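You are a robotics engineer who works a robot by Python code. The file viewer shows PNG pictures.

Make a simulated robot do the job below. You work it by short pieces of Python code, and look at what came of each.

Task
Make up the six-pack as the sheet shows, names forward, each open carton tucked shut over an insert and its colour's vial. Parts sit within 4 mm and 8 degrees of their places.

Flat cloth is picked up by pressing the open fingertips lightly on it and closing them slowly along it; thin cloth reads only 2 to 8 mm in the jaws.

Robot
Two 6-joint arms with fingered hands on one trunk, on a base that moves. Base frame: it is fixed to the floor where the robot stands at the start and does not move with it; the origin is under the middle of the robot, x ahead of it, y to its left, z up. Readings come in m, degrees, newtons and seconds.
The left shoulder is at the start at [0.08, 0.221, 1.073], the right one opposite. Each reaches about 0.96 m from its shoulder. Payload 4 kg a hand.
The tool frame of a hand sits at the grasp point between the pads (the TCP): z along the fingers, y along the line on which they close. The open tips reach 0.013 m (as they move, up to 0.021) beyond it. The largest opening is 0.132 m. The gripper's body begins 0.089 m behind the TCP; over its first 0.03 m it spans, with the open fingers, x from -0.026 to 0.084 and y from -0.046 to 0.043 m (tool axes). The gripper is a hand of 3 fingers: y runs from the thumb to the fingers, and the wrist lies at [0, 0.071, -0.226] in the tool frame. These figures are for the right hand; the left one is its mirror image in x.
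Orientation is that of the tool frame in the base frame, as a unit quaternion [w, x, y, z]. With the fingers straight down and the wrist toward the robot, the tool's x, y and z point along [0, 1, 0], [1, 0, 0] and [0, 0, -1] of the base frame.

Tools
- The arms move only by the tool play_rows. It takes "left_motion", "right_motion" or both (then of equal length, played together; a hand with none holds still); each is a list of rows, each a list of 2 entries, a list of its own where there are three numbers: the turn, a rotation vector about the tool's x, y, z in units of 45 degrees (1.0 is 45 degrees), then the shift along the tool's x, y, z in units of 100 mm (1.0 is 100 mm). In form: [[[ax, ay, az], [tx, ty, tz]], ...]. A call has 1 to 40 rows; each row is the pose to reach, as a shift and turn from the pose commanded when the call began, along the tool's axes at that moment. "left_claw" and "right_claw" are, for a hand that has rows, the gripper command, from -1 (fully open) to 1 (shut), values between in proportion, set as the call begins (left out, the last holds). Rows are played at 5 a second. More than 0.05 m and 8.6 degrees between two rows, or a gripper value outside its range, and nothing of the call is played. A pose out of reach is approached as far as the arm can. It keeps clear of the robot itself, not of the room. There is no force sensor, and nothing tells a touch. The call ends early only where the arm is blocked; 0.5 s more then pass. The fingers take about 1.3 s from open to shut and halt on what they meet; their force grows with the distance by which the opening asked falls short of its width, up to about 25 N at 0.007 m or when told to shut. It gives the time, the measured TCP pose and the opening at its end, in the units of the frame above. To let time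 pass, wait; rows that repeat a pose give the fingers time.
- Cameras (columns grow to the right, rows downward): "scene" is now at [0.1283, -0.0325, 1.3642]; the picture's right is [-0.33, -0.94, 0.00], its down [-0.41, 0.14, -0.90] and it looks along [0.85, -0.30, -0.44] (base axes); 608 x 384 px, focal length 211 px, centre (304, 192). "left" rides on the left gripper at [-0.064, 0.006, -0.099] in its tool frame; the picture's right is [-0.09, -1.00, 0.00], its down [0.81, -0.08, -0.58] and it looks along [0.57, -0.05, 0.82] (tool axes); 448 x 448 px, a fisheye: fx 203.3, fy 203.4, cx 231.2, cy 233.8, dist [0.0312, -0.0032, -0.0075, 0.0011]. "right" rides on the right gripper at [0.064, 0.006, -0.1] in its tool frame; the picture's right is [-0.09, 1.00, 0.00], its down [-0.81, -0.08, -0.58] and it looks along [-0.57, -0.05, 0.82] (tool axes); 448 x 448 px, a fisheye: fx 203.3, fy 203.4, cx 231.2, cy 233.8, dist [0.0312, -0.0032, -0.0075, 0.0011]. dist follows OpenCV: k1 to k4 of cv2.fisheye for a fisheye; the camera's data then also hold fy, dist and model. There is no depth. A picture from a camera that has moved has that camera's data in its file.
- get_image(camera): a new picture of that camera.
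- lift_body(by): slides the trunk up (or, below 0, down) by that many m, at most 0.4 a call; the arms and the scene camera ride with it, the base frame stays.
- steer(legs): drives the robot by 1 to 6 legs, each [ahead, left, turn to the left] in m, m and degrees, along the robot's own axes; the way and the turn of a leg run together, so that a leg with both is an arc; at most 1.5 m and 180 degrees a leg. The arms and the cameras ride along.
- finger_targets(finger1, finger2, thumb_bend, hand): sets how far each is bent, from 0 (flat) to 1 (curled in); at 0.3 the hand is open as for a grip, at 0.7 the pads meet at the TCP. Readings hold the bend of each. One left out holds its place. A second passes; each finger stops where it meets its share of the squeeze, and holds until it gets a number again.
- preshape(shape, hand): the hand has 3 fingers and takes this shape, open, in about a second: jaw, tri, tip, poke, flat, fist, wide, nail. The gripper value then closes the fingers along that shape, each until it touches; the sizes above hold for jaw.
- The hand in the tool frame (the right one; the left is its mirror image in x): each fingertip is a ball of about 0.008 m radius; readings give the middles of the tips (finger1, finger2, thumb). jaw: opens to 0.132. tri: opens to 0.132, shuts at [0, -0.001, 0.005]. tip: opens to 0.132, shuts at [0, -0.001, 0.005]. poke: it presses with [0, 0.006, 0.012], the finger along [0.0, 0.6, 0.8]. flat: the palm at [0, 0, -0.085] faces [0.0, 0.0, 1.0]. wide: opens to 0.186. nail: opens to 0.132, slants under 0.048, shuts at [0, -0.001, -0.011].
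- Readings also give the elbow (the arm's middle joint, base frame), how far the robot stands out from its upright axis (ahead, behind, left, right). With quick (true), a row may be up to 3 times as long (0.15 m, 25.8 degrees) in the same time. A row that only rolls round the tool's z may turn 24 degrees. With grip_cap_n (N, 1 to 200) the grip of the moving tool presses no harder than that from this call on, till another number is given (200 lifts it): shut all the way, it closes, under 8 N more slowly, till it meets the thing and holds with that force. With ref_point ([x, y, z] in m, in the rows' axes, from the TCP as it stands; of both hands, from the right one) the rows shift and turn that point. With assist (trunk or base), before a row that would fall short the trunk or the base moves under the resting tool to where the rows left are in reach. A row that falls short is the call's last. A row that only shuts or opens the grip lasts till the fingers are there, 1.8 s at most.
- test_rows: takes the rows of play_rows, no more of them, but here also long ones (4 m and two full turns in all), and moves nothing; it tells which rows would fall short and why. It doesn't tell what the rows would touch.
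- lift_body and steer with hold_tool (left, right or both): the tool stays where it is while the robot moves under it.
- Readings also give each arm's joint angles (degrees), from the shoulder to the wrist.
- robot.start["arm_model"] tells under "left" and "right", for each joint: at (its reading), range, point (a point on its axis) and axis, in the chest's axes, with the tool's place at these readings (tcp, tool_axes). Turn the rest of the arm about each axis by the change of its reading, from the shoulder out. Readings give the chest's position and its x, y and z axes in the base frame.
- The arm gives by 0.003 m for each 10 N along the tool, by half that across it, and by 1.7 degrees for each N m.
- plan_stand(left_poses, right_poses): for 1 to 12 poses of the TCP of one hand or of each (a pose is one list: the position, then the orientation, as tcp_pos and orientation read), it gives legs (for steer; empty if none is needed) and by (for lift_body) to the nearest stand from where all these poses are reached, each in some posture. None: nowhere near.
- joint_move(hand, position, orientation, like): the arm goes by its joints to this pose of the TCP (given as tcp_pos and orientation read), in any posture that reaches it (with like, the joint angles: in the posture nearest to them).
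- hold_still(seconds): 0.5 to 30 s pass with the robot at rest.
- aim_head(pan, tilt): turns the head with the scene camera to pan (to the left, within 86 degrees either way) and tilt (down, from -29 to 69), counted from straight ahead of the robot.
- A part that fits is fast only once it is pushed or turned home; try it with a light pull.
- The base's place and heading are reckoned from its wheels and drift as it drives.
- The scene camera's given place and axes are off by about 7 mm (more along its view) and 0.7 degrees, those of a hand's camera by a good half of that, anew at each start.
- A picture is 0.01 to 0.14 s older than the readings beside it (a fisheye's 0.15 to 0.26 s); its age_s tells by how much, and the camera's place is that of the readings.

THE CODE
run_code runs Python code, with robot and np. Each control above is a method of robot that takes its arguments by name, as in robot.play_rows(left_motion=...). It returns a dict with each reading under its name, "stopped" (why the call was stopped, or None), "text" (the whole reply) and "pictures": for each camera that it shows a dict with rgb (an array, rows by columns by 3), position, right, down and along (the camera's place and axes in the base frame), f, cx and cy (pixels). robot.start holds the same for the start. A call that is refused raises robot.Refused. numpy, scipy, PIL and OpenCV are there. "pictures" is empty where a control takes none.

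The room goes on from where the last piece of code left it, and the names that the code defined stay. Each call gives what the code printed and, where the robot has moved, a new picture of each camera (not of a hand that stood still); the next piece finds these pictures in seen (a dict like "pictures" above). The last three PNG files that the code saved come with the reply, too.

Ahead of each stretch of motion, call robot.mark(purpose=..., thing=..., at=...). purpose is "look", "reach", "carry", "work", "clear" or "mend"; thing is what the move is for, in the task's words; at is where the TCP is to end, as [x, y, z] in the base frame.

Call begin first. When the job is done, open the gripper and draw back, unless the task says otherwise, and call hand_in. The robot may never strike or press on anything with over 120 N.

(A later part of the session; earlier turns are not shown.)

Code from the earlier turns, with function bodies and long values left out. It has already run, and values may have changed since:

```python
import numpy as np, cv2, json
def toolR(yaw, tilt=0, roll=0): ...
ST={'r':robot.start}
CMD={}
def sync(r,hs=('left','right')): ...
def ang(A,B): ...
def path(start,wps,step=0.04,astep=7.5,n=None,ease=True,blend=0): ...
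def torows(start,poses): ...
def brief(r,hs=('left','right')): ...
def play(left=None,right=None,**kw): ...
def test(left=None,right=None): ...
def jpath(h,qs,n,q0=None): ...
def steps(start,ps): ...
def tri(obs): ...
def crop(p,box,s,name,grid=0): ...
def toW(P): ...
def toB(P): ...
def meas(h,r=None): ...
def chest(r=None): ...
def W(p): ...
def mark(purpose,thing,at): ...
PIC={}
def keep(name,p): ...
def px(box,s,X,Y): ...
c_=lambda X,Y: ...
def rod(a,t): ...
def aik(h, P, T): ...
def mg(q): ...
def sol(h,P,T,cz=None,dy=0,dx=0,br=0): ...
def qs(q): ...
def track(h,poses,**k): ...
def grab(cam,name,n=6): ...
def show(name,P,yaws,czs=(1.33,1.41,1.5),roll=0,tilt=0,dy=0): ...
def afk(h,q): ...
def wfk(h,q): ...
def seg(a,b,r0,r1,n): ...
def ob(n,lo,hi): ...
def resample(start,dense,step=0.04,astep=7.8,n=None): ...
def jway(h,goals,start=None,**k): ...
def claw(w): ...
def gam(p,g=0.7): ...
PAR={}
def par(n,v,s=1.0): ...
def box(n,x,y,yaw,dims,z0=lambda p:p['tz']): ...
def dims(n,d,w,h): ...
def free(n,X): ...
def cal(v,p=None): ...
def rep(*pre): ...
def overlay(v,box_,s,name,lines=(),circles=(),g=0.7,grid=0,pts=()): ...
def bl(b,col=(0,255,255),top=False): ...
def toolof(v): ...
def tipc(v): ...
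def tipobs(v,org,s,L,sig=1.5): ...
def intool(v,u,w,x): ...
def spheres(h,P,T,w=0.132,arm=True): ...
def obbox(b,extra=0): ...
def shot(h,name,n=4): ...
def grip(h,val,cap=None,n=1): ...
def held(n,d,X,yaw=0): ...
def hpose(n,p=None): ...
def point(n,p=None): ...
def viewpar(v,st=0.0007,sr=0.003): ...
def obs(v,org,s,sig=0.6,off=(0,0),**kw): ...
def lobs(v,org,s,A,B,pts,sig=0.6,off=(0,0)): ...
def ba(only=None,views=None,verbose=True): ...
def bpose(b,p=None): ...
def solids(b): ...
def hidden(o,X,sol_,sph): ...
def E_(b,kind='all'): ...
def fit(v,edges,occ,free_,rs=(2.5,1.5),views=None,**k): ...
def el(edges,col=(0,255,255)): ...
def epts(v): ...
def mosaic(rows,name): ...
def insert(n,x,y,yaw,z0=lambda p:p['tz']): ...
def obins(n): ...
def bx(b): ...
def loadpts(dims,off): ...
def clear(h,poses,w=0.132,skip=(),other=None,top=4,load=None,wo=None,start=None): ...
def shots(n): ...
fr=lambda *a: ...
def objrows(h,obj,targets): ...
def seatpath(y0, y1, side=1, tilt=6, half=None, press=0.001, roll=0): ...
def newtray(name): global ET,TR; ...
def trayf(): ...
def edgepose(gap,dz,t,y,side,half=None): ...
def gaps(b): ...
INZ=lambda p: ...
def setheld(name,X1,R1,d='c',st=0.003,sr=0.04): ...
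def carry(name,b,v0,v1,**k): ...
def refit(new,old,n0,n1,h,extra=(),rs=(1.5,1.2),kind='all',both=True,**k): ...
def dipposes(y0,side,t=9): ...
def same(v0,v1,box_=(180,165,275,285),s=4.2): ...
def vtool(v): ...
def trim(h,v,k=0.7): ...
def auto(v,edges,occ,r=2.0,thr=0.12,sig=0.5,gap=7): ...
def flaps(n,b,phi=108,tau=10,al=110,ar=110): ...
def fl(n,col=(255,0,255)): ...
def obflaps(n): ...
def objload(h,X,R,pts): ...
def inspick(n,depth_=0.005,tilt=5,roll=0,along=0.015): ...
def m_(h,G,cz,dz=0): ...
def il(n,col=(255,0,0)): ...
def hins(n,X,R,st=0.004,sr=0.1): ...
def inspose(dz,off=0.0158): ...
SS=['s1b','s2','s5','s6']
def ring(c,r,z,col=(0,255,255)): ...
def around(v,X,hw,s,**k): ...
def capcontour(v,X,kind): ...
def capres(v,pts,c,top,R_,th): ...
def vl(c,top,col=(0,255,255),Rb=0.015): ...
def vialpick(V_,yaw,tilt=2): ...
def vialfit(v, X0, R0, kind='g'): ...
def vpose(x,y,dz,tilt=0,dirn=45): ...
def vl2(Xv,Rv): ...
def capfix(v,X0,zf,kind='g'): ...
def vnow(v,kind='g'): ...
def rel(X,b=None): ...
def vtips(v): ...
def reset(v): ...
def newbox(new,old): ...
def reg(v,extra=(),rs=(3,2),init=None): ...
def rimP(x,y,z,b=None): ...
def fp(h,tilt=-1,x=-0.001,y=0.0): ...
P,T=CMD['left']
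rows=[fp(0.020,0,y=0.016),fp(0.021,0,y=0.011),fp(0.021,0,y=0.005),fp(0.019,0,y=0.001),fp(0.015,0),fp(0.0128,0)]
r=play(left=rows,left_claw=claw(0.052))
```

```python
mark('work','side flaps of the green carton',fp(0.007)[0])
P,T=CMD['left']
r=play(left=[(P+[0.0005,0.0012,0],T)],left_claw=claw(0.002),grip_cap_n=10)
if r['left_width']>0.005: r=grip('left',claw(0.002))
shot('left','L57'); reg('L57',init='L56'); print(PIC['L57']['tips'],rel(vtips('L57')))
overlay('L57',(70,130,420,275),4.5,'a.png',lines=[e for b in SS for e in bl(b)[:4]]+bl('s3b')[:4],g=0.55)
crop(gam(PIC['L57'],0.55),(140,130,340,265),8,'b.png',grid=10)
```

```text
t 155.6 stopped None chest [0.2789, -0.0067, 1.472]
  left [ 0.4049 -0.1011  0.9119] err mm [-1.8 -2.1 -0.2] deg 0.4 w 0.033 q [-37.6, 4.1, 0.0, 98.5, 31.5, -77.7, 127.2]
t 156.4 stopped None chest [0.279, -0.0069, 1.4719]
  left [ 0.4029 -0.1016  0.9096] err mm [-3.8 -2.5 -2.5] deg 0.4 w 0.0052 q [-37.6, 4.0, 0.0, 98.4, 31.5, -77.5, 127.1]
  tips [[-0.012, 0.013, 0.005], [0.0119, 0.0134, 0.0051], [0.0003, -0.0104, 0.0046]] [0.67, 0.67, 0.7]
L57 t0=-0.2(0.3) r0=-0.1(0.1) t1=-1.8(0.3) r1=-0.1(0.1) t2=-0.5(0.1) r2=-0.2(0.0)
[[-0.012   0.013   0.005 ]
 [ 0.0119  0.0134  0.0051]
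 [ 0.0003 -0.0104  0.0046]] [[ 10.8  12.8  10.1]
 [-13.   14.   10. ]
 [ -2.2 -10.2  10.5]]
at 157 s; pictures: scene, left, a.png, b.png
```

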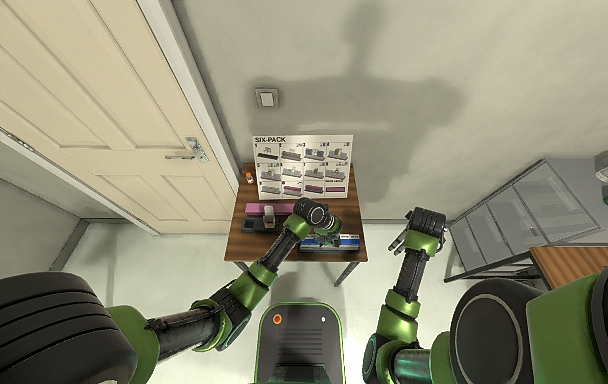

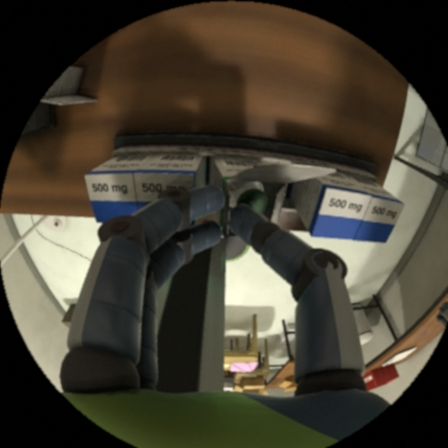

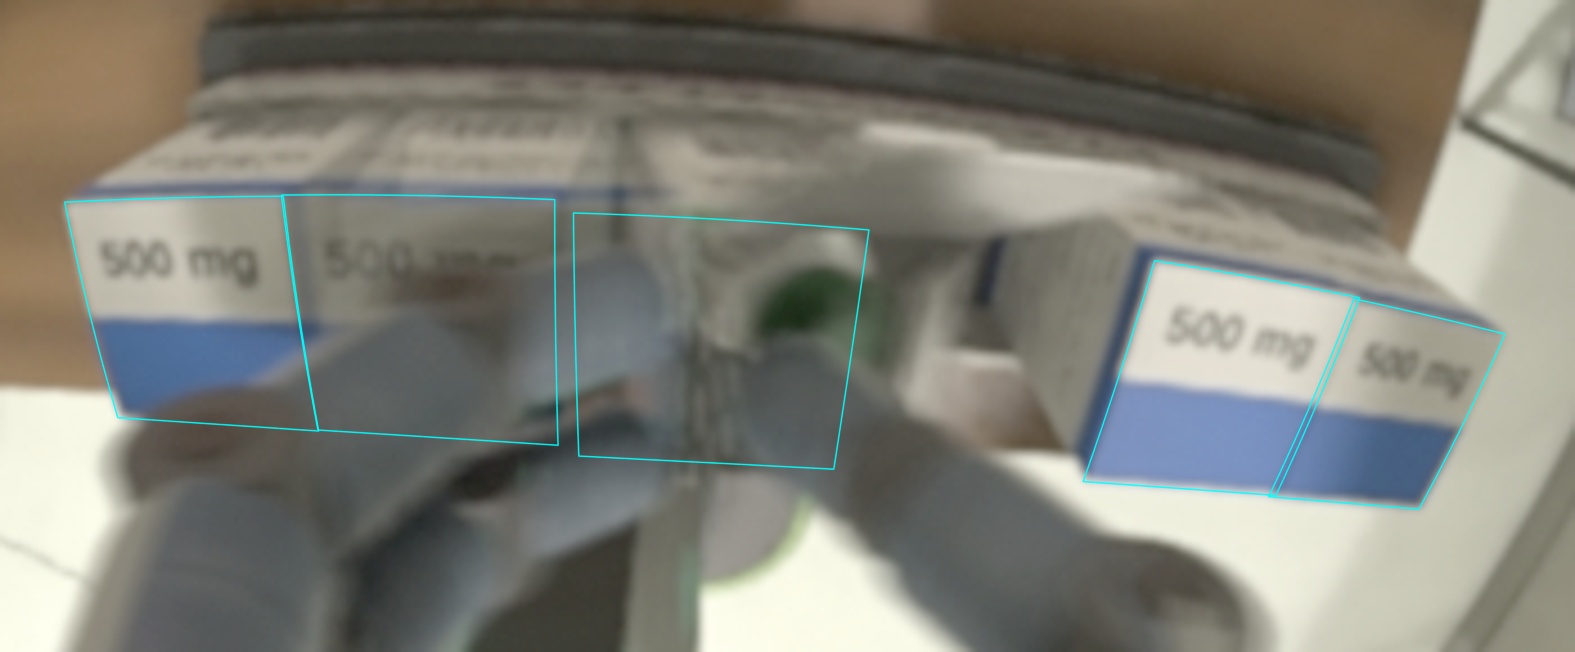

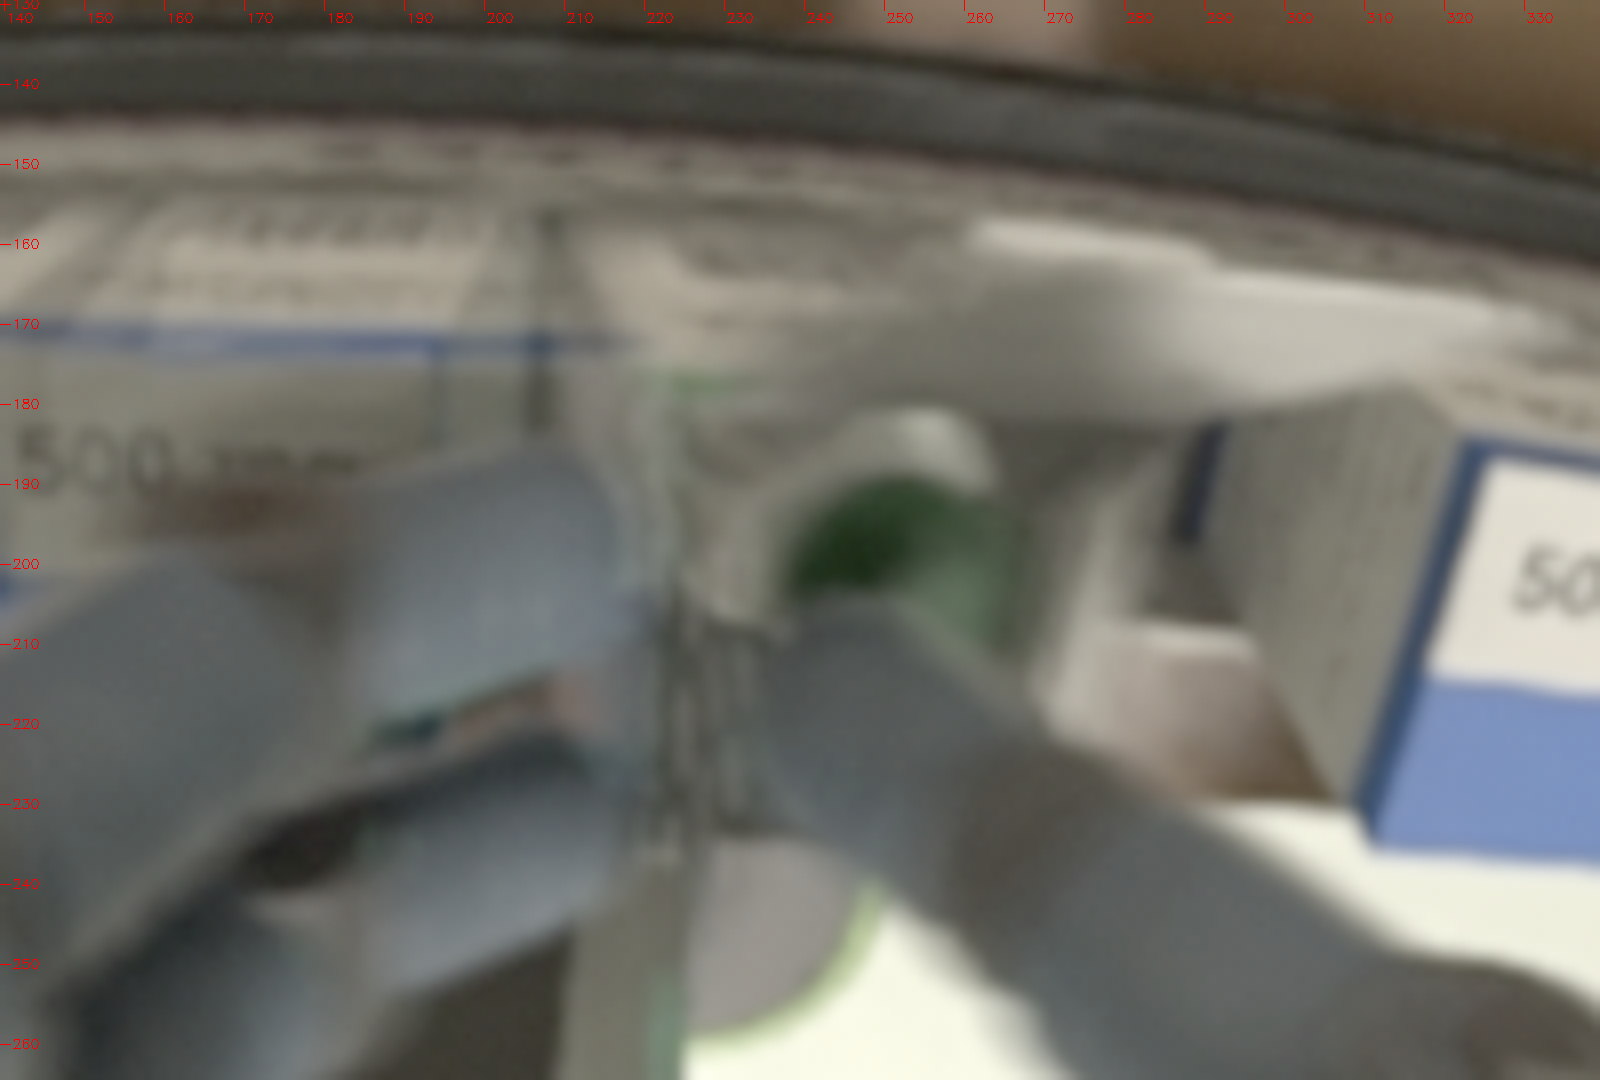

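```python
shot('left','L58'); grab('scene','S58',n=6); reg('L58',init='L57')
overlay('L58',(70,130,420,275),4.5,'a.png',lines=[e for b in SS for e in bl(b)[:4]]+bl('s3b')[:4],g=0.55)
crop(gam(PIC['L58'],0.55),(140,130,340,265),8,'b.png',grid=10)
crop(gam(PIC['S58'],0.7),(285,205,375,265),14,'c.png')
print(robot.get_image(camera='left')['text'][:600])
```

```text
L58 t0=-0.1(0.3) r0=-0.1(0.1) t1=-1.8(0.3) r1=-0.1(0.1) t2=-0.4(0.2) r2=-0.2(0.0)
taken
at 157 s; pictures: a.png, b.png, c.png
```

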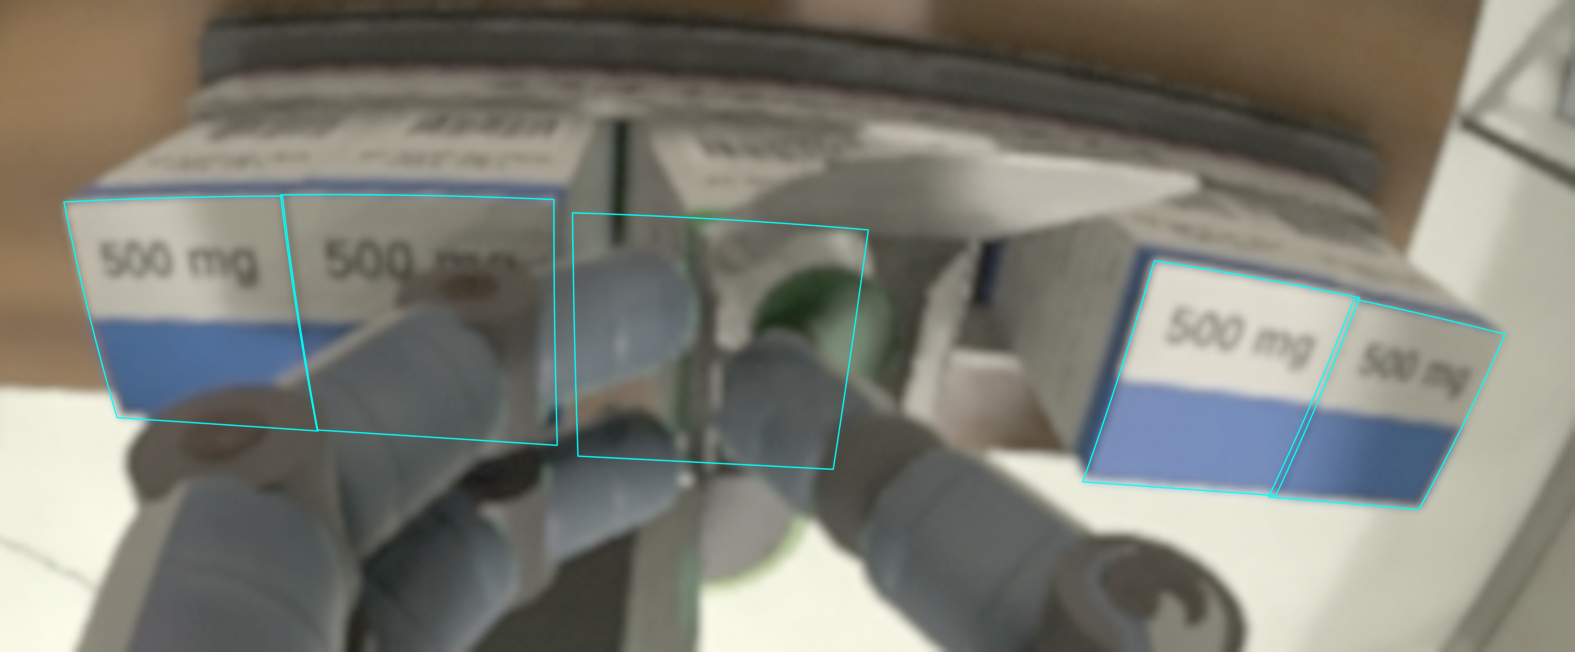

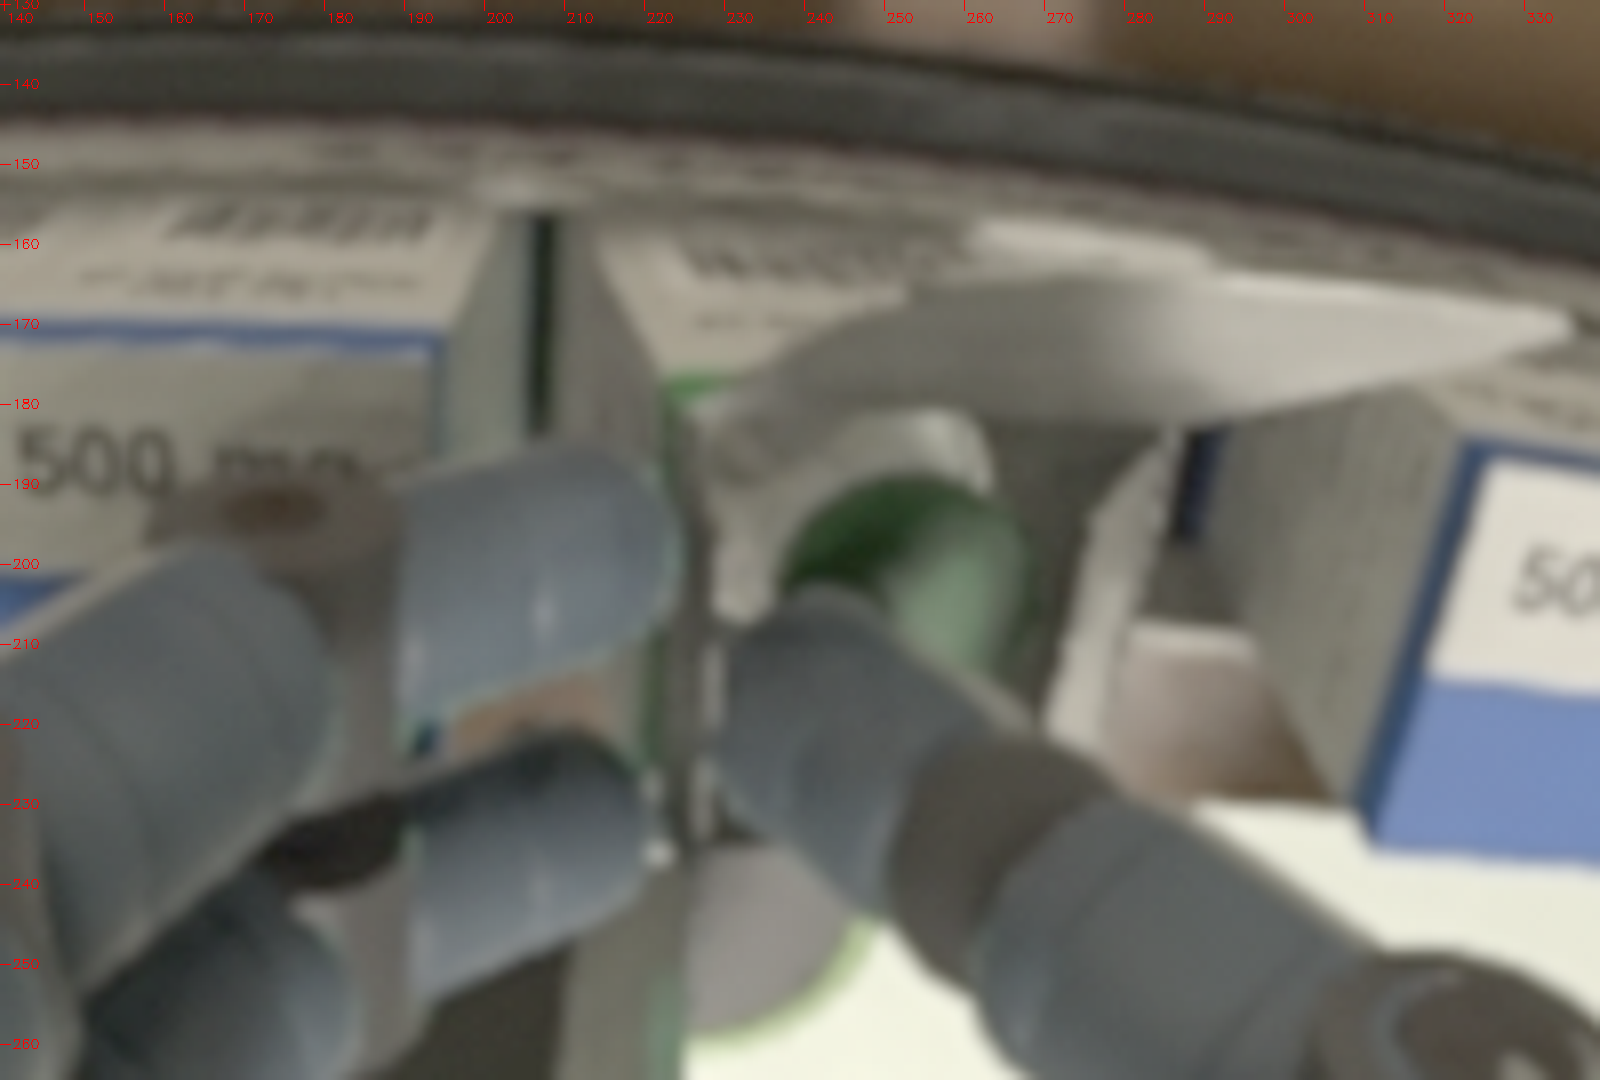

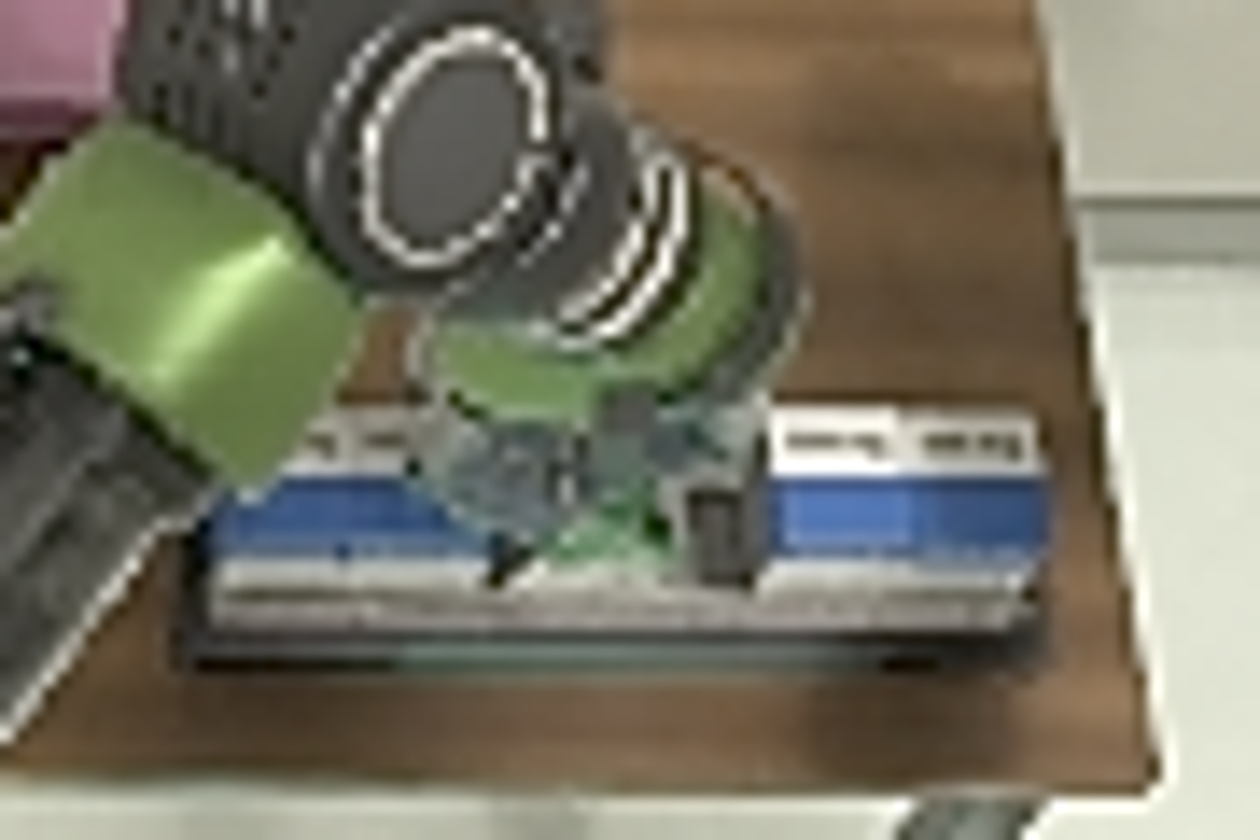

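```python
P,T=CMD['left']
rows=[(P+[x,y,z],T) for x,y,z in((0.0005,0.003,0.002),(0.001,0.008,0.004),(0.0015,0.013,0.005),(0.002,0.017,0.0055),(0.002,0.019,0.008),(0.002,0.020,0.013),(0.002,0.020,0.016))]
mark('mend','green carton',rows[-1][0])
r=play(left=rows,left_claw=claw(0.007))
shot('left','L59'); reg('L59',init='L57'); print(PIC['L59']['tips'],rel(vtips('L59')))
overlay('L59',(70,130,420,275),4.5,'a.png',lines=[e for b in SS for e in bl(b)[:4]]+bl('s3b')[:4],g=0.55)
crop(gam(PIC['L59'],0.55),(160,120,340,255),8,'b.png',grid=10)
```

```text
t 158.6 stopped None chest [0.279, -0.0068, 1.4719]
  left [ 0.408  -0.0799  0.9281] err mm [-0.7 -0.8  0. ] deg 0.4 w 0.0069 q [-35.1, 2.9, 0.0, 102.6, 32.2, -81.3, 126.6]
L59 t0=-0.9(0.3) r0=-0.0(0.1) t1=-0.6(0.3) r1=-0.1(0.1) t2=-0.1(0.2) r2=-0.1(0.1)
[[-0.012   0.0109  0.0047]
 [ 0.0126  0.0103  0.0049]
 [ 0.0003 -0.0126  0.0035]] [[ 13.8  31.5  26.4]
 [-10.8  31.6  26.2]
 [  0.8   8.4  27.7]]
at 159 s; pictures: scene, left, a.png, b.png
```

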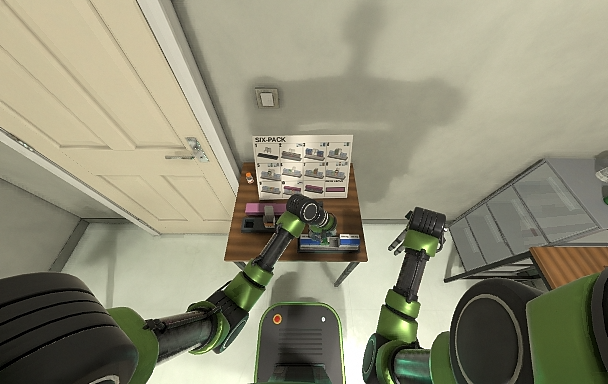

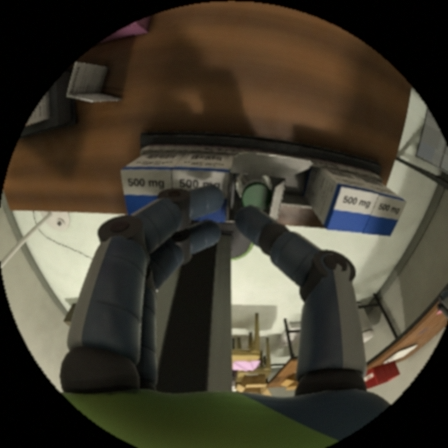

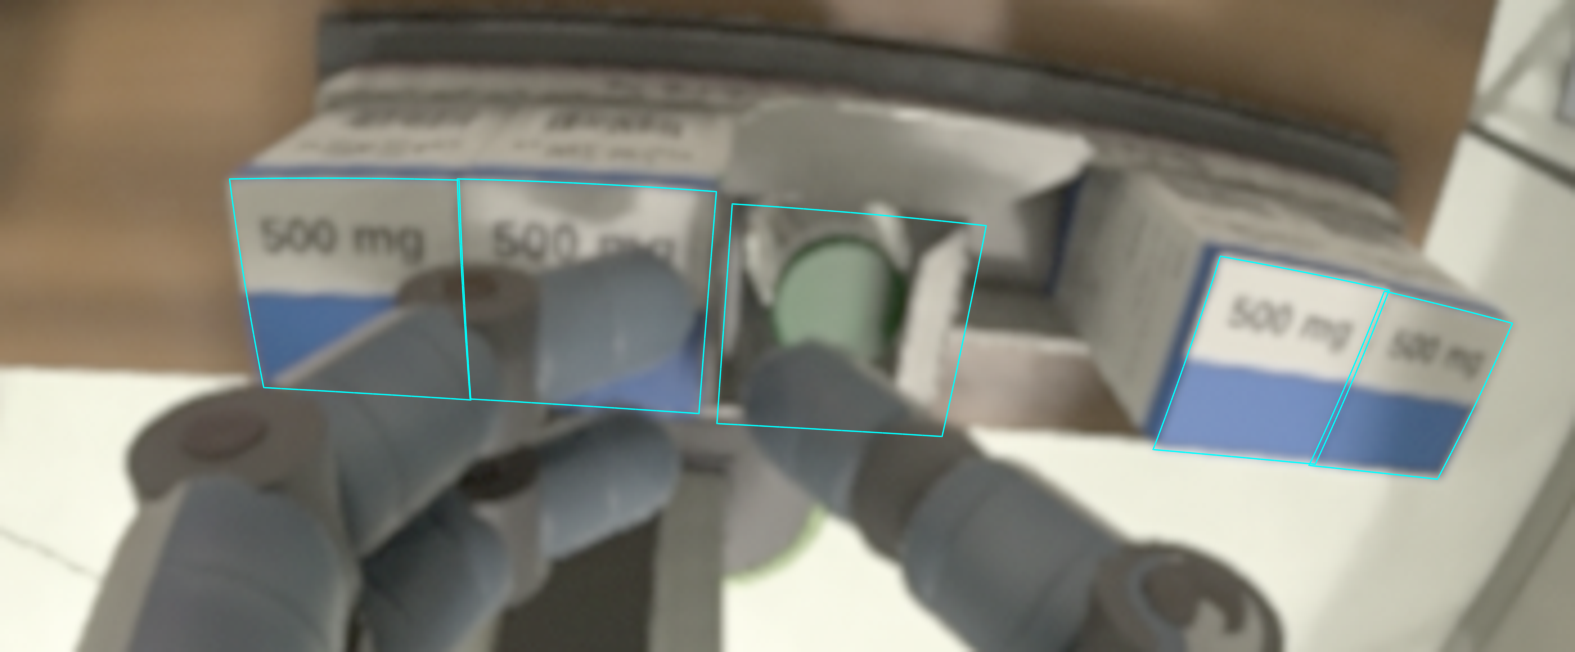

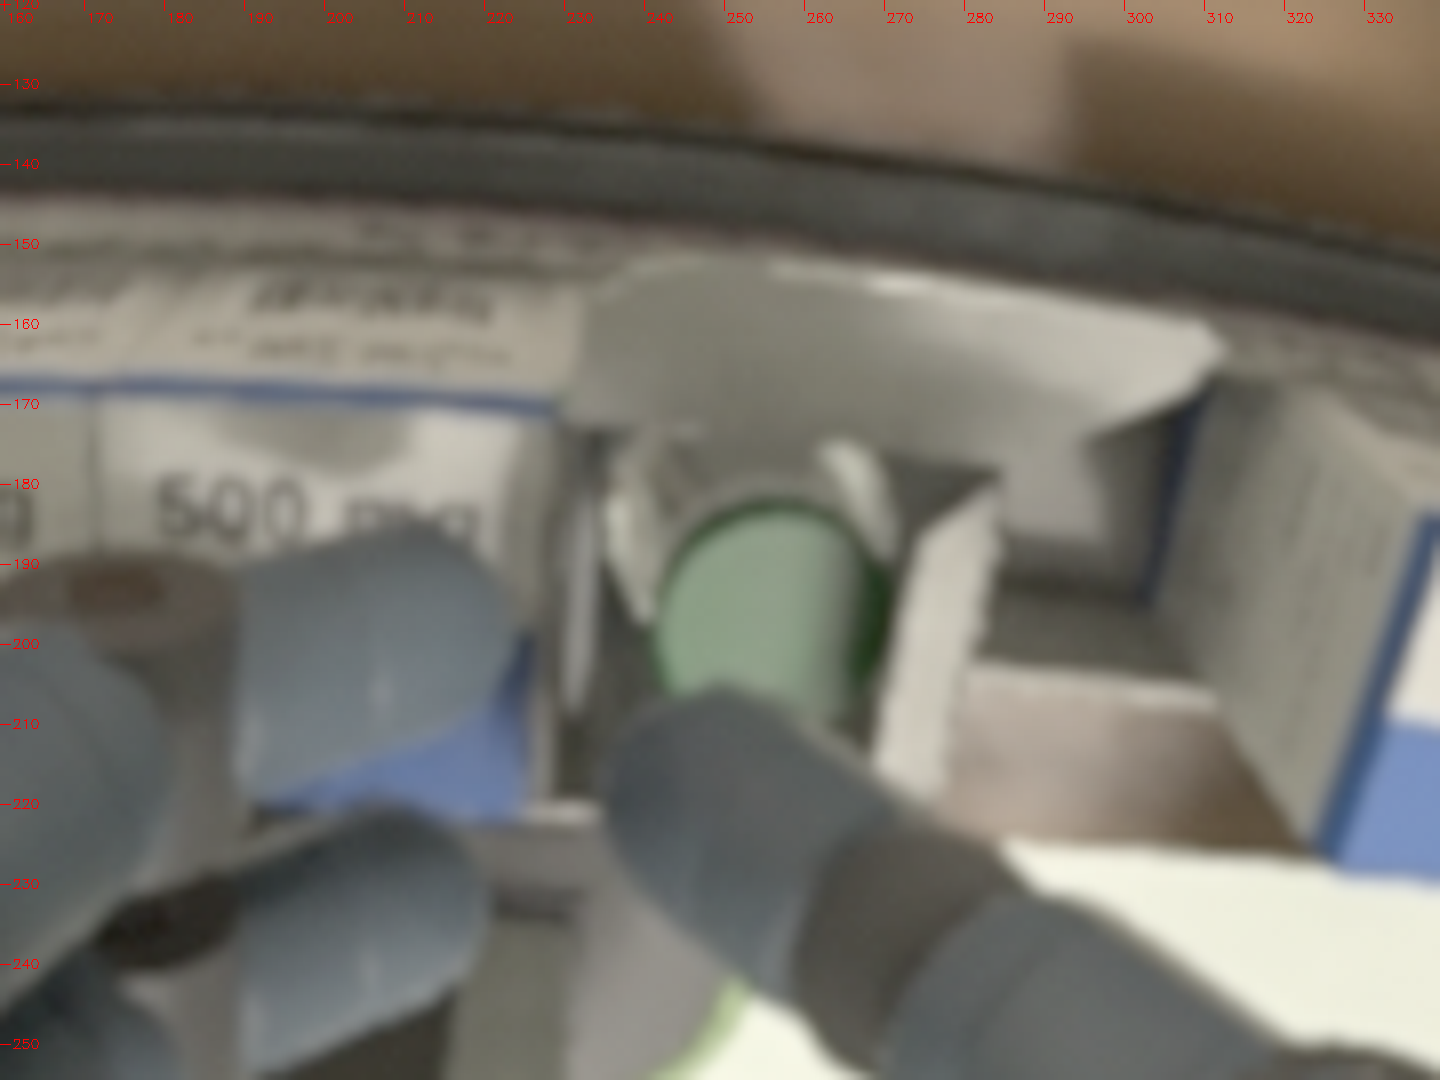

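```python
trim('left','L59',0.8)
rows=[fp(0.027,0,y=0.017),fp(0.027,0,y=0.012),fp(0.027,0,y=0.007),fp(0.026,0,y=0.003),fp(0.023,0,y=0.0015),fp(0.019,0,y=0.001),fp(0.016,0,y=0.001),fp(0.015,0,y=0.001)]
mark('reach','side flaps of the green carton',rows[-1][0])
r=play(left=rows,left_claw=claw(0.048))
shot('left','L60'); reg('L60',init='L59'); print(PIC['L60']['tips'],rel(vtips('L60')))
overlay('L60',(140,130,340,265),8,'b.png',lines=[e for b in SS for e in bl(b)[:4]]+bl('s3b')[:4],g=0.55,circles=tipc('L60'))
```

```text
trim left [-0.5 -0.2 -2.2] [-0.06  0.01 -0.26]
t 160.3 stopped None chest [0.2791, -0.0069, 1.4719]
  left [ 0.4054 -0.0995  0.9159] err mm [-0.8 -0.3  1.6] deg 0.4 w 0.0475 q [-37.5, 4.2, 0.0, 99.1, 31.5, -78.3, 127.5]
L60 t0=-0.5(0.3) r0=0.1(0.1) t1=-0.4(0.3) r1=-0.2(0.1) t2=-1.9(0.2) r2=-0.2(0.0)
[[-0.0122  0.0326  0.0059]
 [ 0.0115  0.0322  0.0053]
 [ 0.0003 -0.0327  0.0043]] [[ 12.2  32.8  16.1]
 [-11.5  33.1  16.7]
 [ -2.3 -32.1  17.6]]
at 160 s; pictures: scene, left, b.png
```

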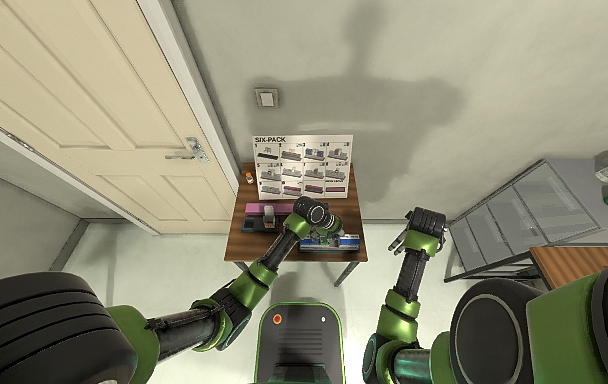

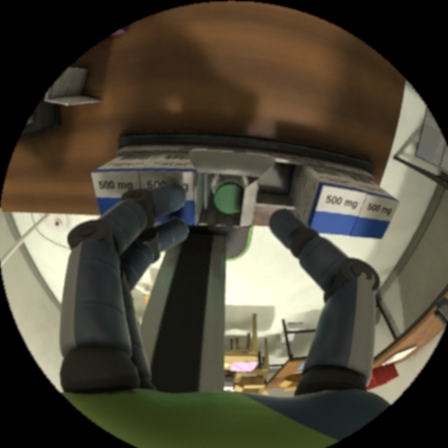

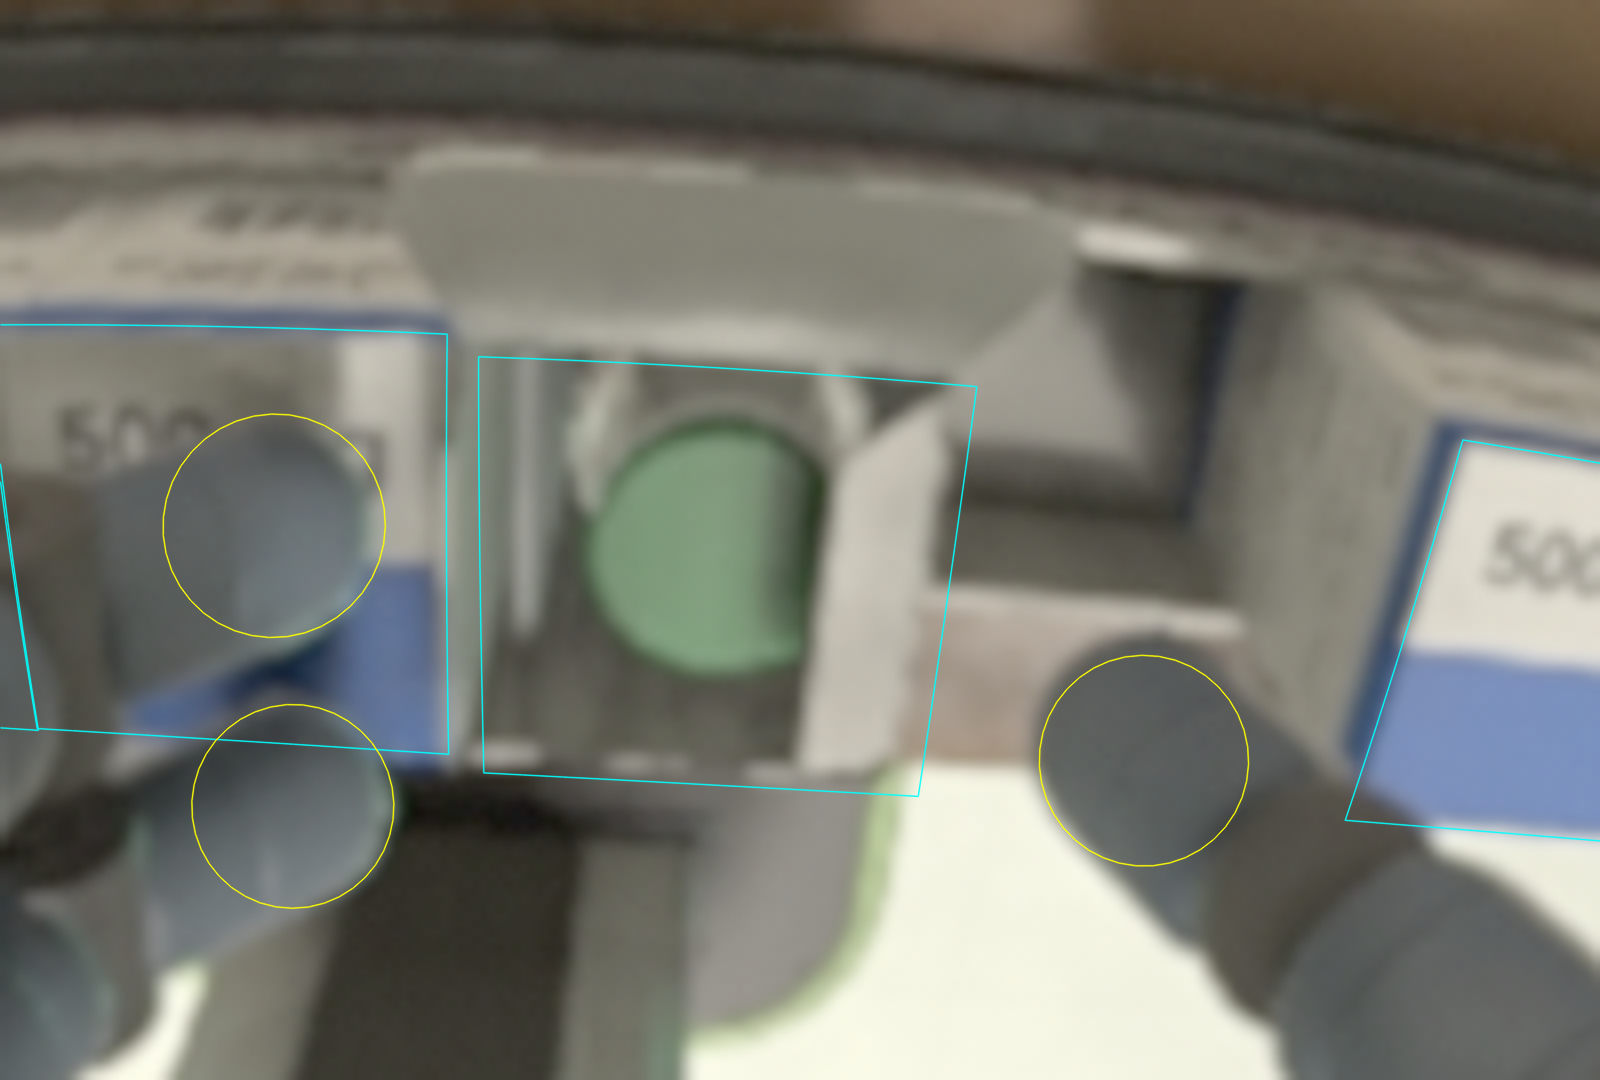

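```python
PAR['s3b.y']+=0.0017; PAR['s3b.x']+=0.0007; PAR['s3b.a']=0.008
mark('work','side flaps of the green carton',fp(0.008)[0])
P,T=CMD['left']
rows=[(P+[0.0005,0.001,-0.0018],T)]*7
r=play(left=rows,left_claw=claw(0.002),grip_cap_n=10)
shot('left','L61'); reg('L61',init='L60'); print(PIC['L61']['tips'],rel(vtips('L61')))
overlay('L61',(140,130,340,265),8,'b.png',lines=[e for b in SS for e in bl(b)[:4]]+bl('s3b')[:4],g=0.55)
```

```text
t 162.2 stopped None chest [0.279, -0.0069, 1.4719]
  left [ 0.4056 -0.0984  0.9136] err mm [-1.1 -0.1  1.1] deg 0.4 w 0.0 q [-37.3, 4.1, 0.0, 98.8, 31.6, -78.1, 127.1]
L61 t0=-1.0(0.3) r0=-0.1(0.1) t1=-1.2(0.3) r1=0.0(0.1) t2=-0.9(0.2) r2=-0.1(0.0)
[[-0.0118  0.0059  0.0054]
 [ 0.0119  0.0042  0.0067]
 [-0.0002 -0.0069  0.0037]] [[ 11.6   6.3  13.4]
 [-12.1   4.9  12.1]
 [ -0.2  -6.3  15.1]]
at 163 s; pictures: scene, left, b.png
```

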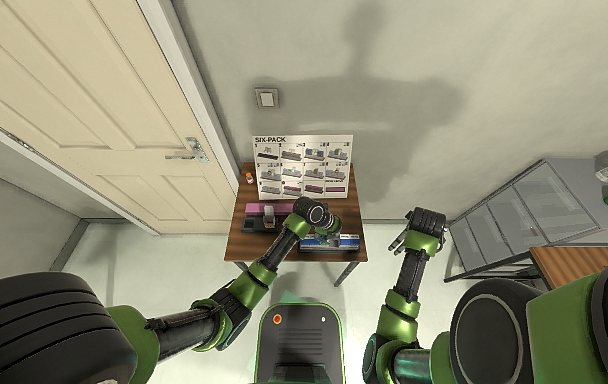

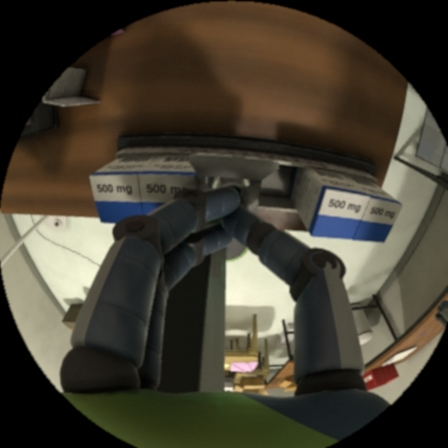

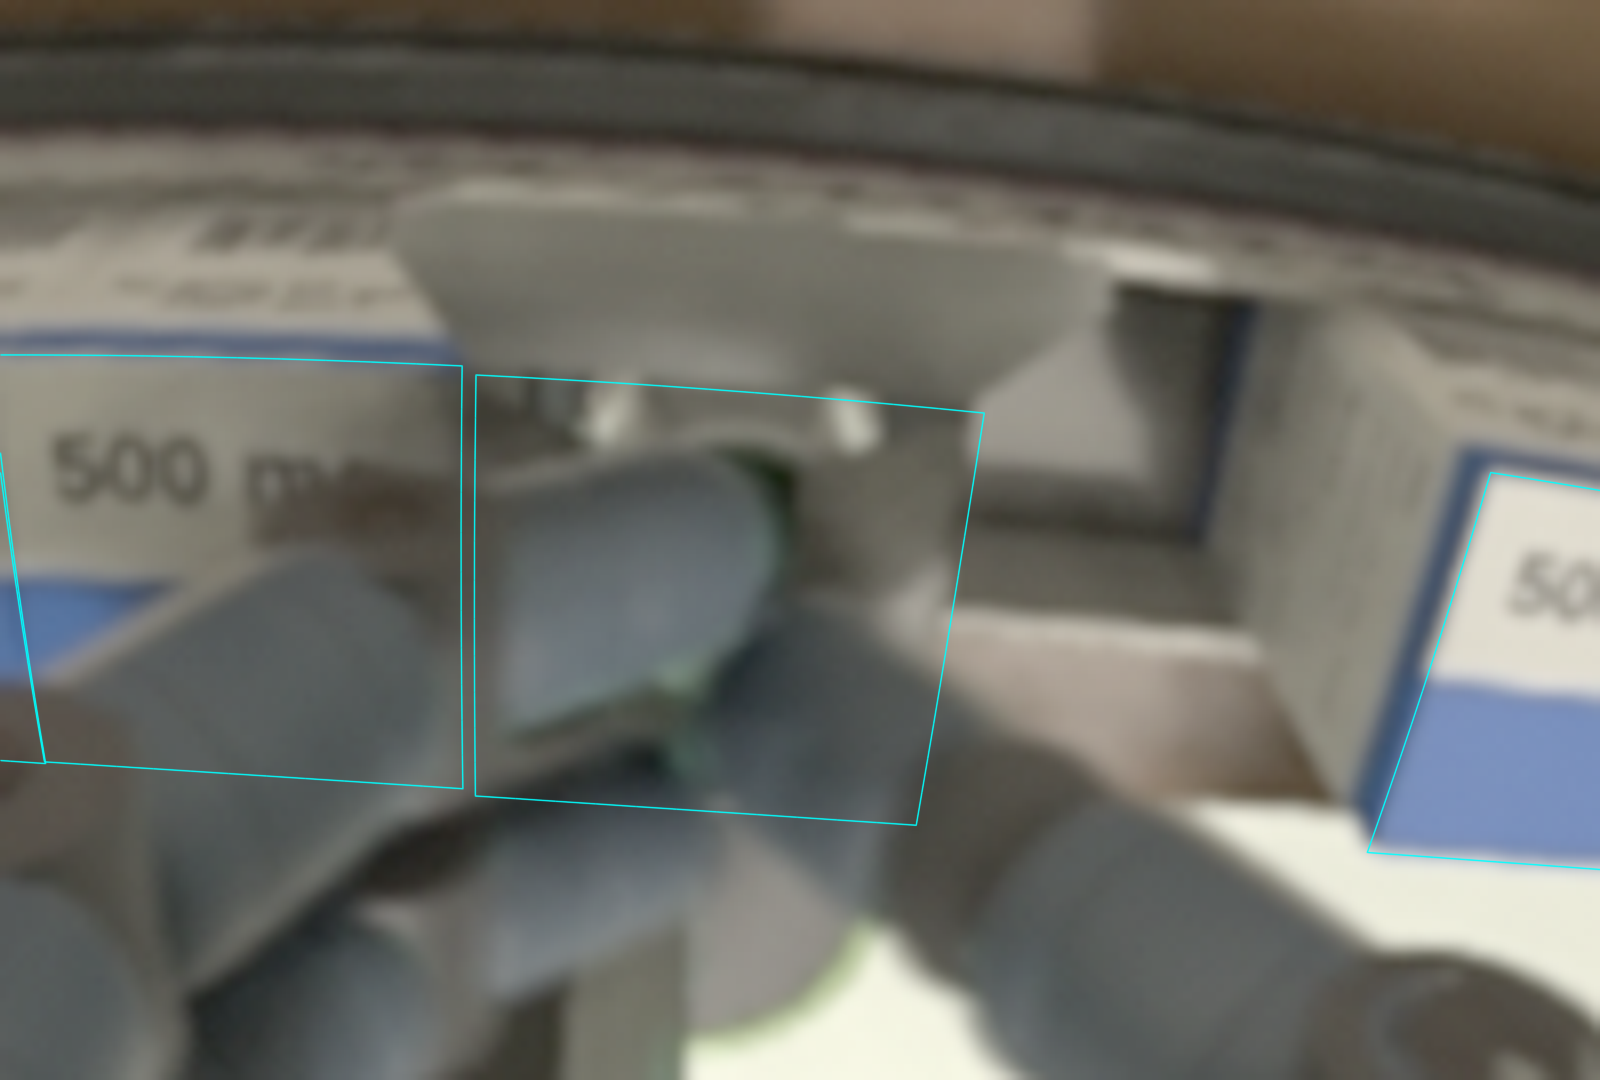

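```python
for v in PIC:
    if v[0]=='R' and 'tips' in PIC[v]:
        t=PIC[v]['tips']; print(v,np.round(t[0,1]-t[2,1],4),np.round(t[:,2]*1000,1),np.round(toolof(v)[0],3),end=' | ')
print()
for tl in(20,10,0,-10,-20,-30,-35):
    for x,z in((0.035,0.04),(-0.016,0.01)):
        q=sol('right',rimP(x,0,z),toolR(180,tl)); print(tl,x,None if q is None else (np.round(q),round(mg(q))))
```

```text
R4 0.1483 [5.5 5.6 4.1] [ 0.59  -0.065  0.954] | R5 0.0909 [5.7 6.8 3.3] [0.388 0.151 0.945] | R6 0.0837 [4.5 4.6 4.5] [0.397 0.159 0.843] | R7 0.0581 [5.4 5.  3.6] [0.397 0.159 0.843] | R8 0.0581 [5.4 5.  3.6] [ 0.408 -0.118  0.863] | R9 0.0569 [5.6 5.  3.6] [ 0.409 -0.115  0.85 ] | R10 0.057 [5.2 5.  3.6] [ 0.409 -0.113  0.847] | R11 0.0827 [4.6 4.7 4.3] [ 0.408 -0.114  0.906] | R12 0.0793 [5.1 4.7 3.9] [ 0.502 -0.175  0.875] | R13 0.0507 [5.6 4.6 4.1] [ 0.423 -0.172  0.936] | R14 0.0507 [5.6 4.6 4.1] [ 0.423 -0.172  0.936] | R15 0.0507 [5.6 4.6 4.1] [ 0.423 -0.172  0.936] | R16 0.0507 [5.6 4.6 4.1] [ 0.423 -0.172  0.936] | R17 0.0507 [5.6 4.6 4.1] [ 0.424 -0.172  0.935] | R18 0.0507 [5.6 4.6 4.1] [ 0.423 -0.173  0.935] | R19 0.0507 [5.6 4.6 4.1] [ 0.424 -0.172  0.935] | R20 0.0507 [5.6 4.6 4.1] [ 0.41  -0.066  0.912] | R21 0.0507 [5.6 4.6 4.1] [ 0.411 -0.066  0.9  ] | R22 0.0507 [5.6 4.6 4.1] [ 0.408 -0.061  0.882] | R23 0.0752 [4.8 4.5 3.3] [ 0.408 -0.061  0.881] | R24 0.0752 [4.8 4.5 3.3] [ 0.399 -0.387  0.958] | R25 0.0752 [4.8 4.5 3.3] [ 0.399 -0.387  0.958] | R26 0.0752 [4.8 4.5 3.3] [ 0.399 -0.387  0.958] | R35 0.1492 [4.6 4.5 3.4] [ 0.398 -0.388  0.959] | R46 0.1492 [4.6 4.5 3.4] [ 0.399 -0.387  0.957] | 
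20 0.035 (array([ -19.,    3.,    0.,  105.,   -6.,  -89., -162.]), 10)
20 -0.016 (array([ -21.,   -5.,    0.,  109.,   -7.,  -85., -159.]), 13)
10 0.035 (array([ -21.,   -3.,    0.,  112.,  -10.,  -80., -160.]), 12)
10 -0.016 (array([ -24.,  -11.,    0.,  114.,  -12.,  -76., -156.]), 16)
0 0.035 (array([ -23.,   -9.,    0.,  116.,  -16.,  -70., -156.]), 16)
0 -0.016 (array([ -28.,  -17.,    0.,  118.,  -19.,  -66., -150.]), 22)
-10 0.035 (array([ -26.,  -15.,    0.,  118.,  -23.,  -59., -150.]), 22)
-10 -0.016 (array([ -32.,  -22.,    0.,  119.,  -29.,  -55., -141.]), 28)
-20 0.035 (array([ -30.,  -20.,    0.,  119.,  -35.,  -48., -139.]), 28)
-20 -0.016 (array([ -37.,  -27.,    0.,  118.,  -45.,  -47., -126.]), 29)
-30 0.035 (array([ -34.,  -24.,    0.,  117.,  -54.,  -40., -121.]), 30)
-30 -0.016 (array([ -42.,  -30.,    0.,  115.,  -65.,  -44., -105.]), 32)
-35 0.035 (array([ -36.,  -25.,    0.,  115.,  -65.,  -38., -110.]), 32)
-35 -0.016 (array([-45., -31.,   0., 113., -76., -45., -95.]), 34)
at 163 s; pictures: none, as the robot has not moved
```

```python
def tipl(v):
    P,T=toolof(v); L,N=spheres(PIC[v]['cam'],P,T,w=PIC[v]['tips'][0,1]-PIC[v]['tips'][2,1]-0.017,arm=False)
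    return [(l[:3],l[3]) for l,n in zip(L,N) if n in('f','th')][0:42]
def rawov(v,box_,s,**k):
    p=dict(PIC[v]); PIC['_t']=p; return overlay('_t',box_,s,None,**k)
a=rawov('R13',(110,150,350,330),4,circles=tipc('R13'),g=0.6); b=rawov('R25',(110,150,350,330),4,circles=tipc('R25'),g=0.6)
shot('left','L61b')
c=rawov('L59',(110,150,350,330),4,circles=tipc('L59'),g=0.6); d=rawov('L61b',(110,150,350,330),4,circles=tipc('L61b'),g=0.6)
mosaic([[a,b],[c,d]],'a.png')
```

```text
at 163 s; pictures: a.png
```

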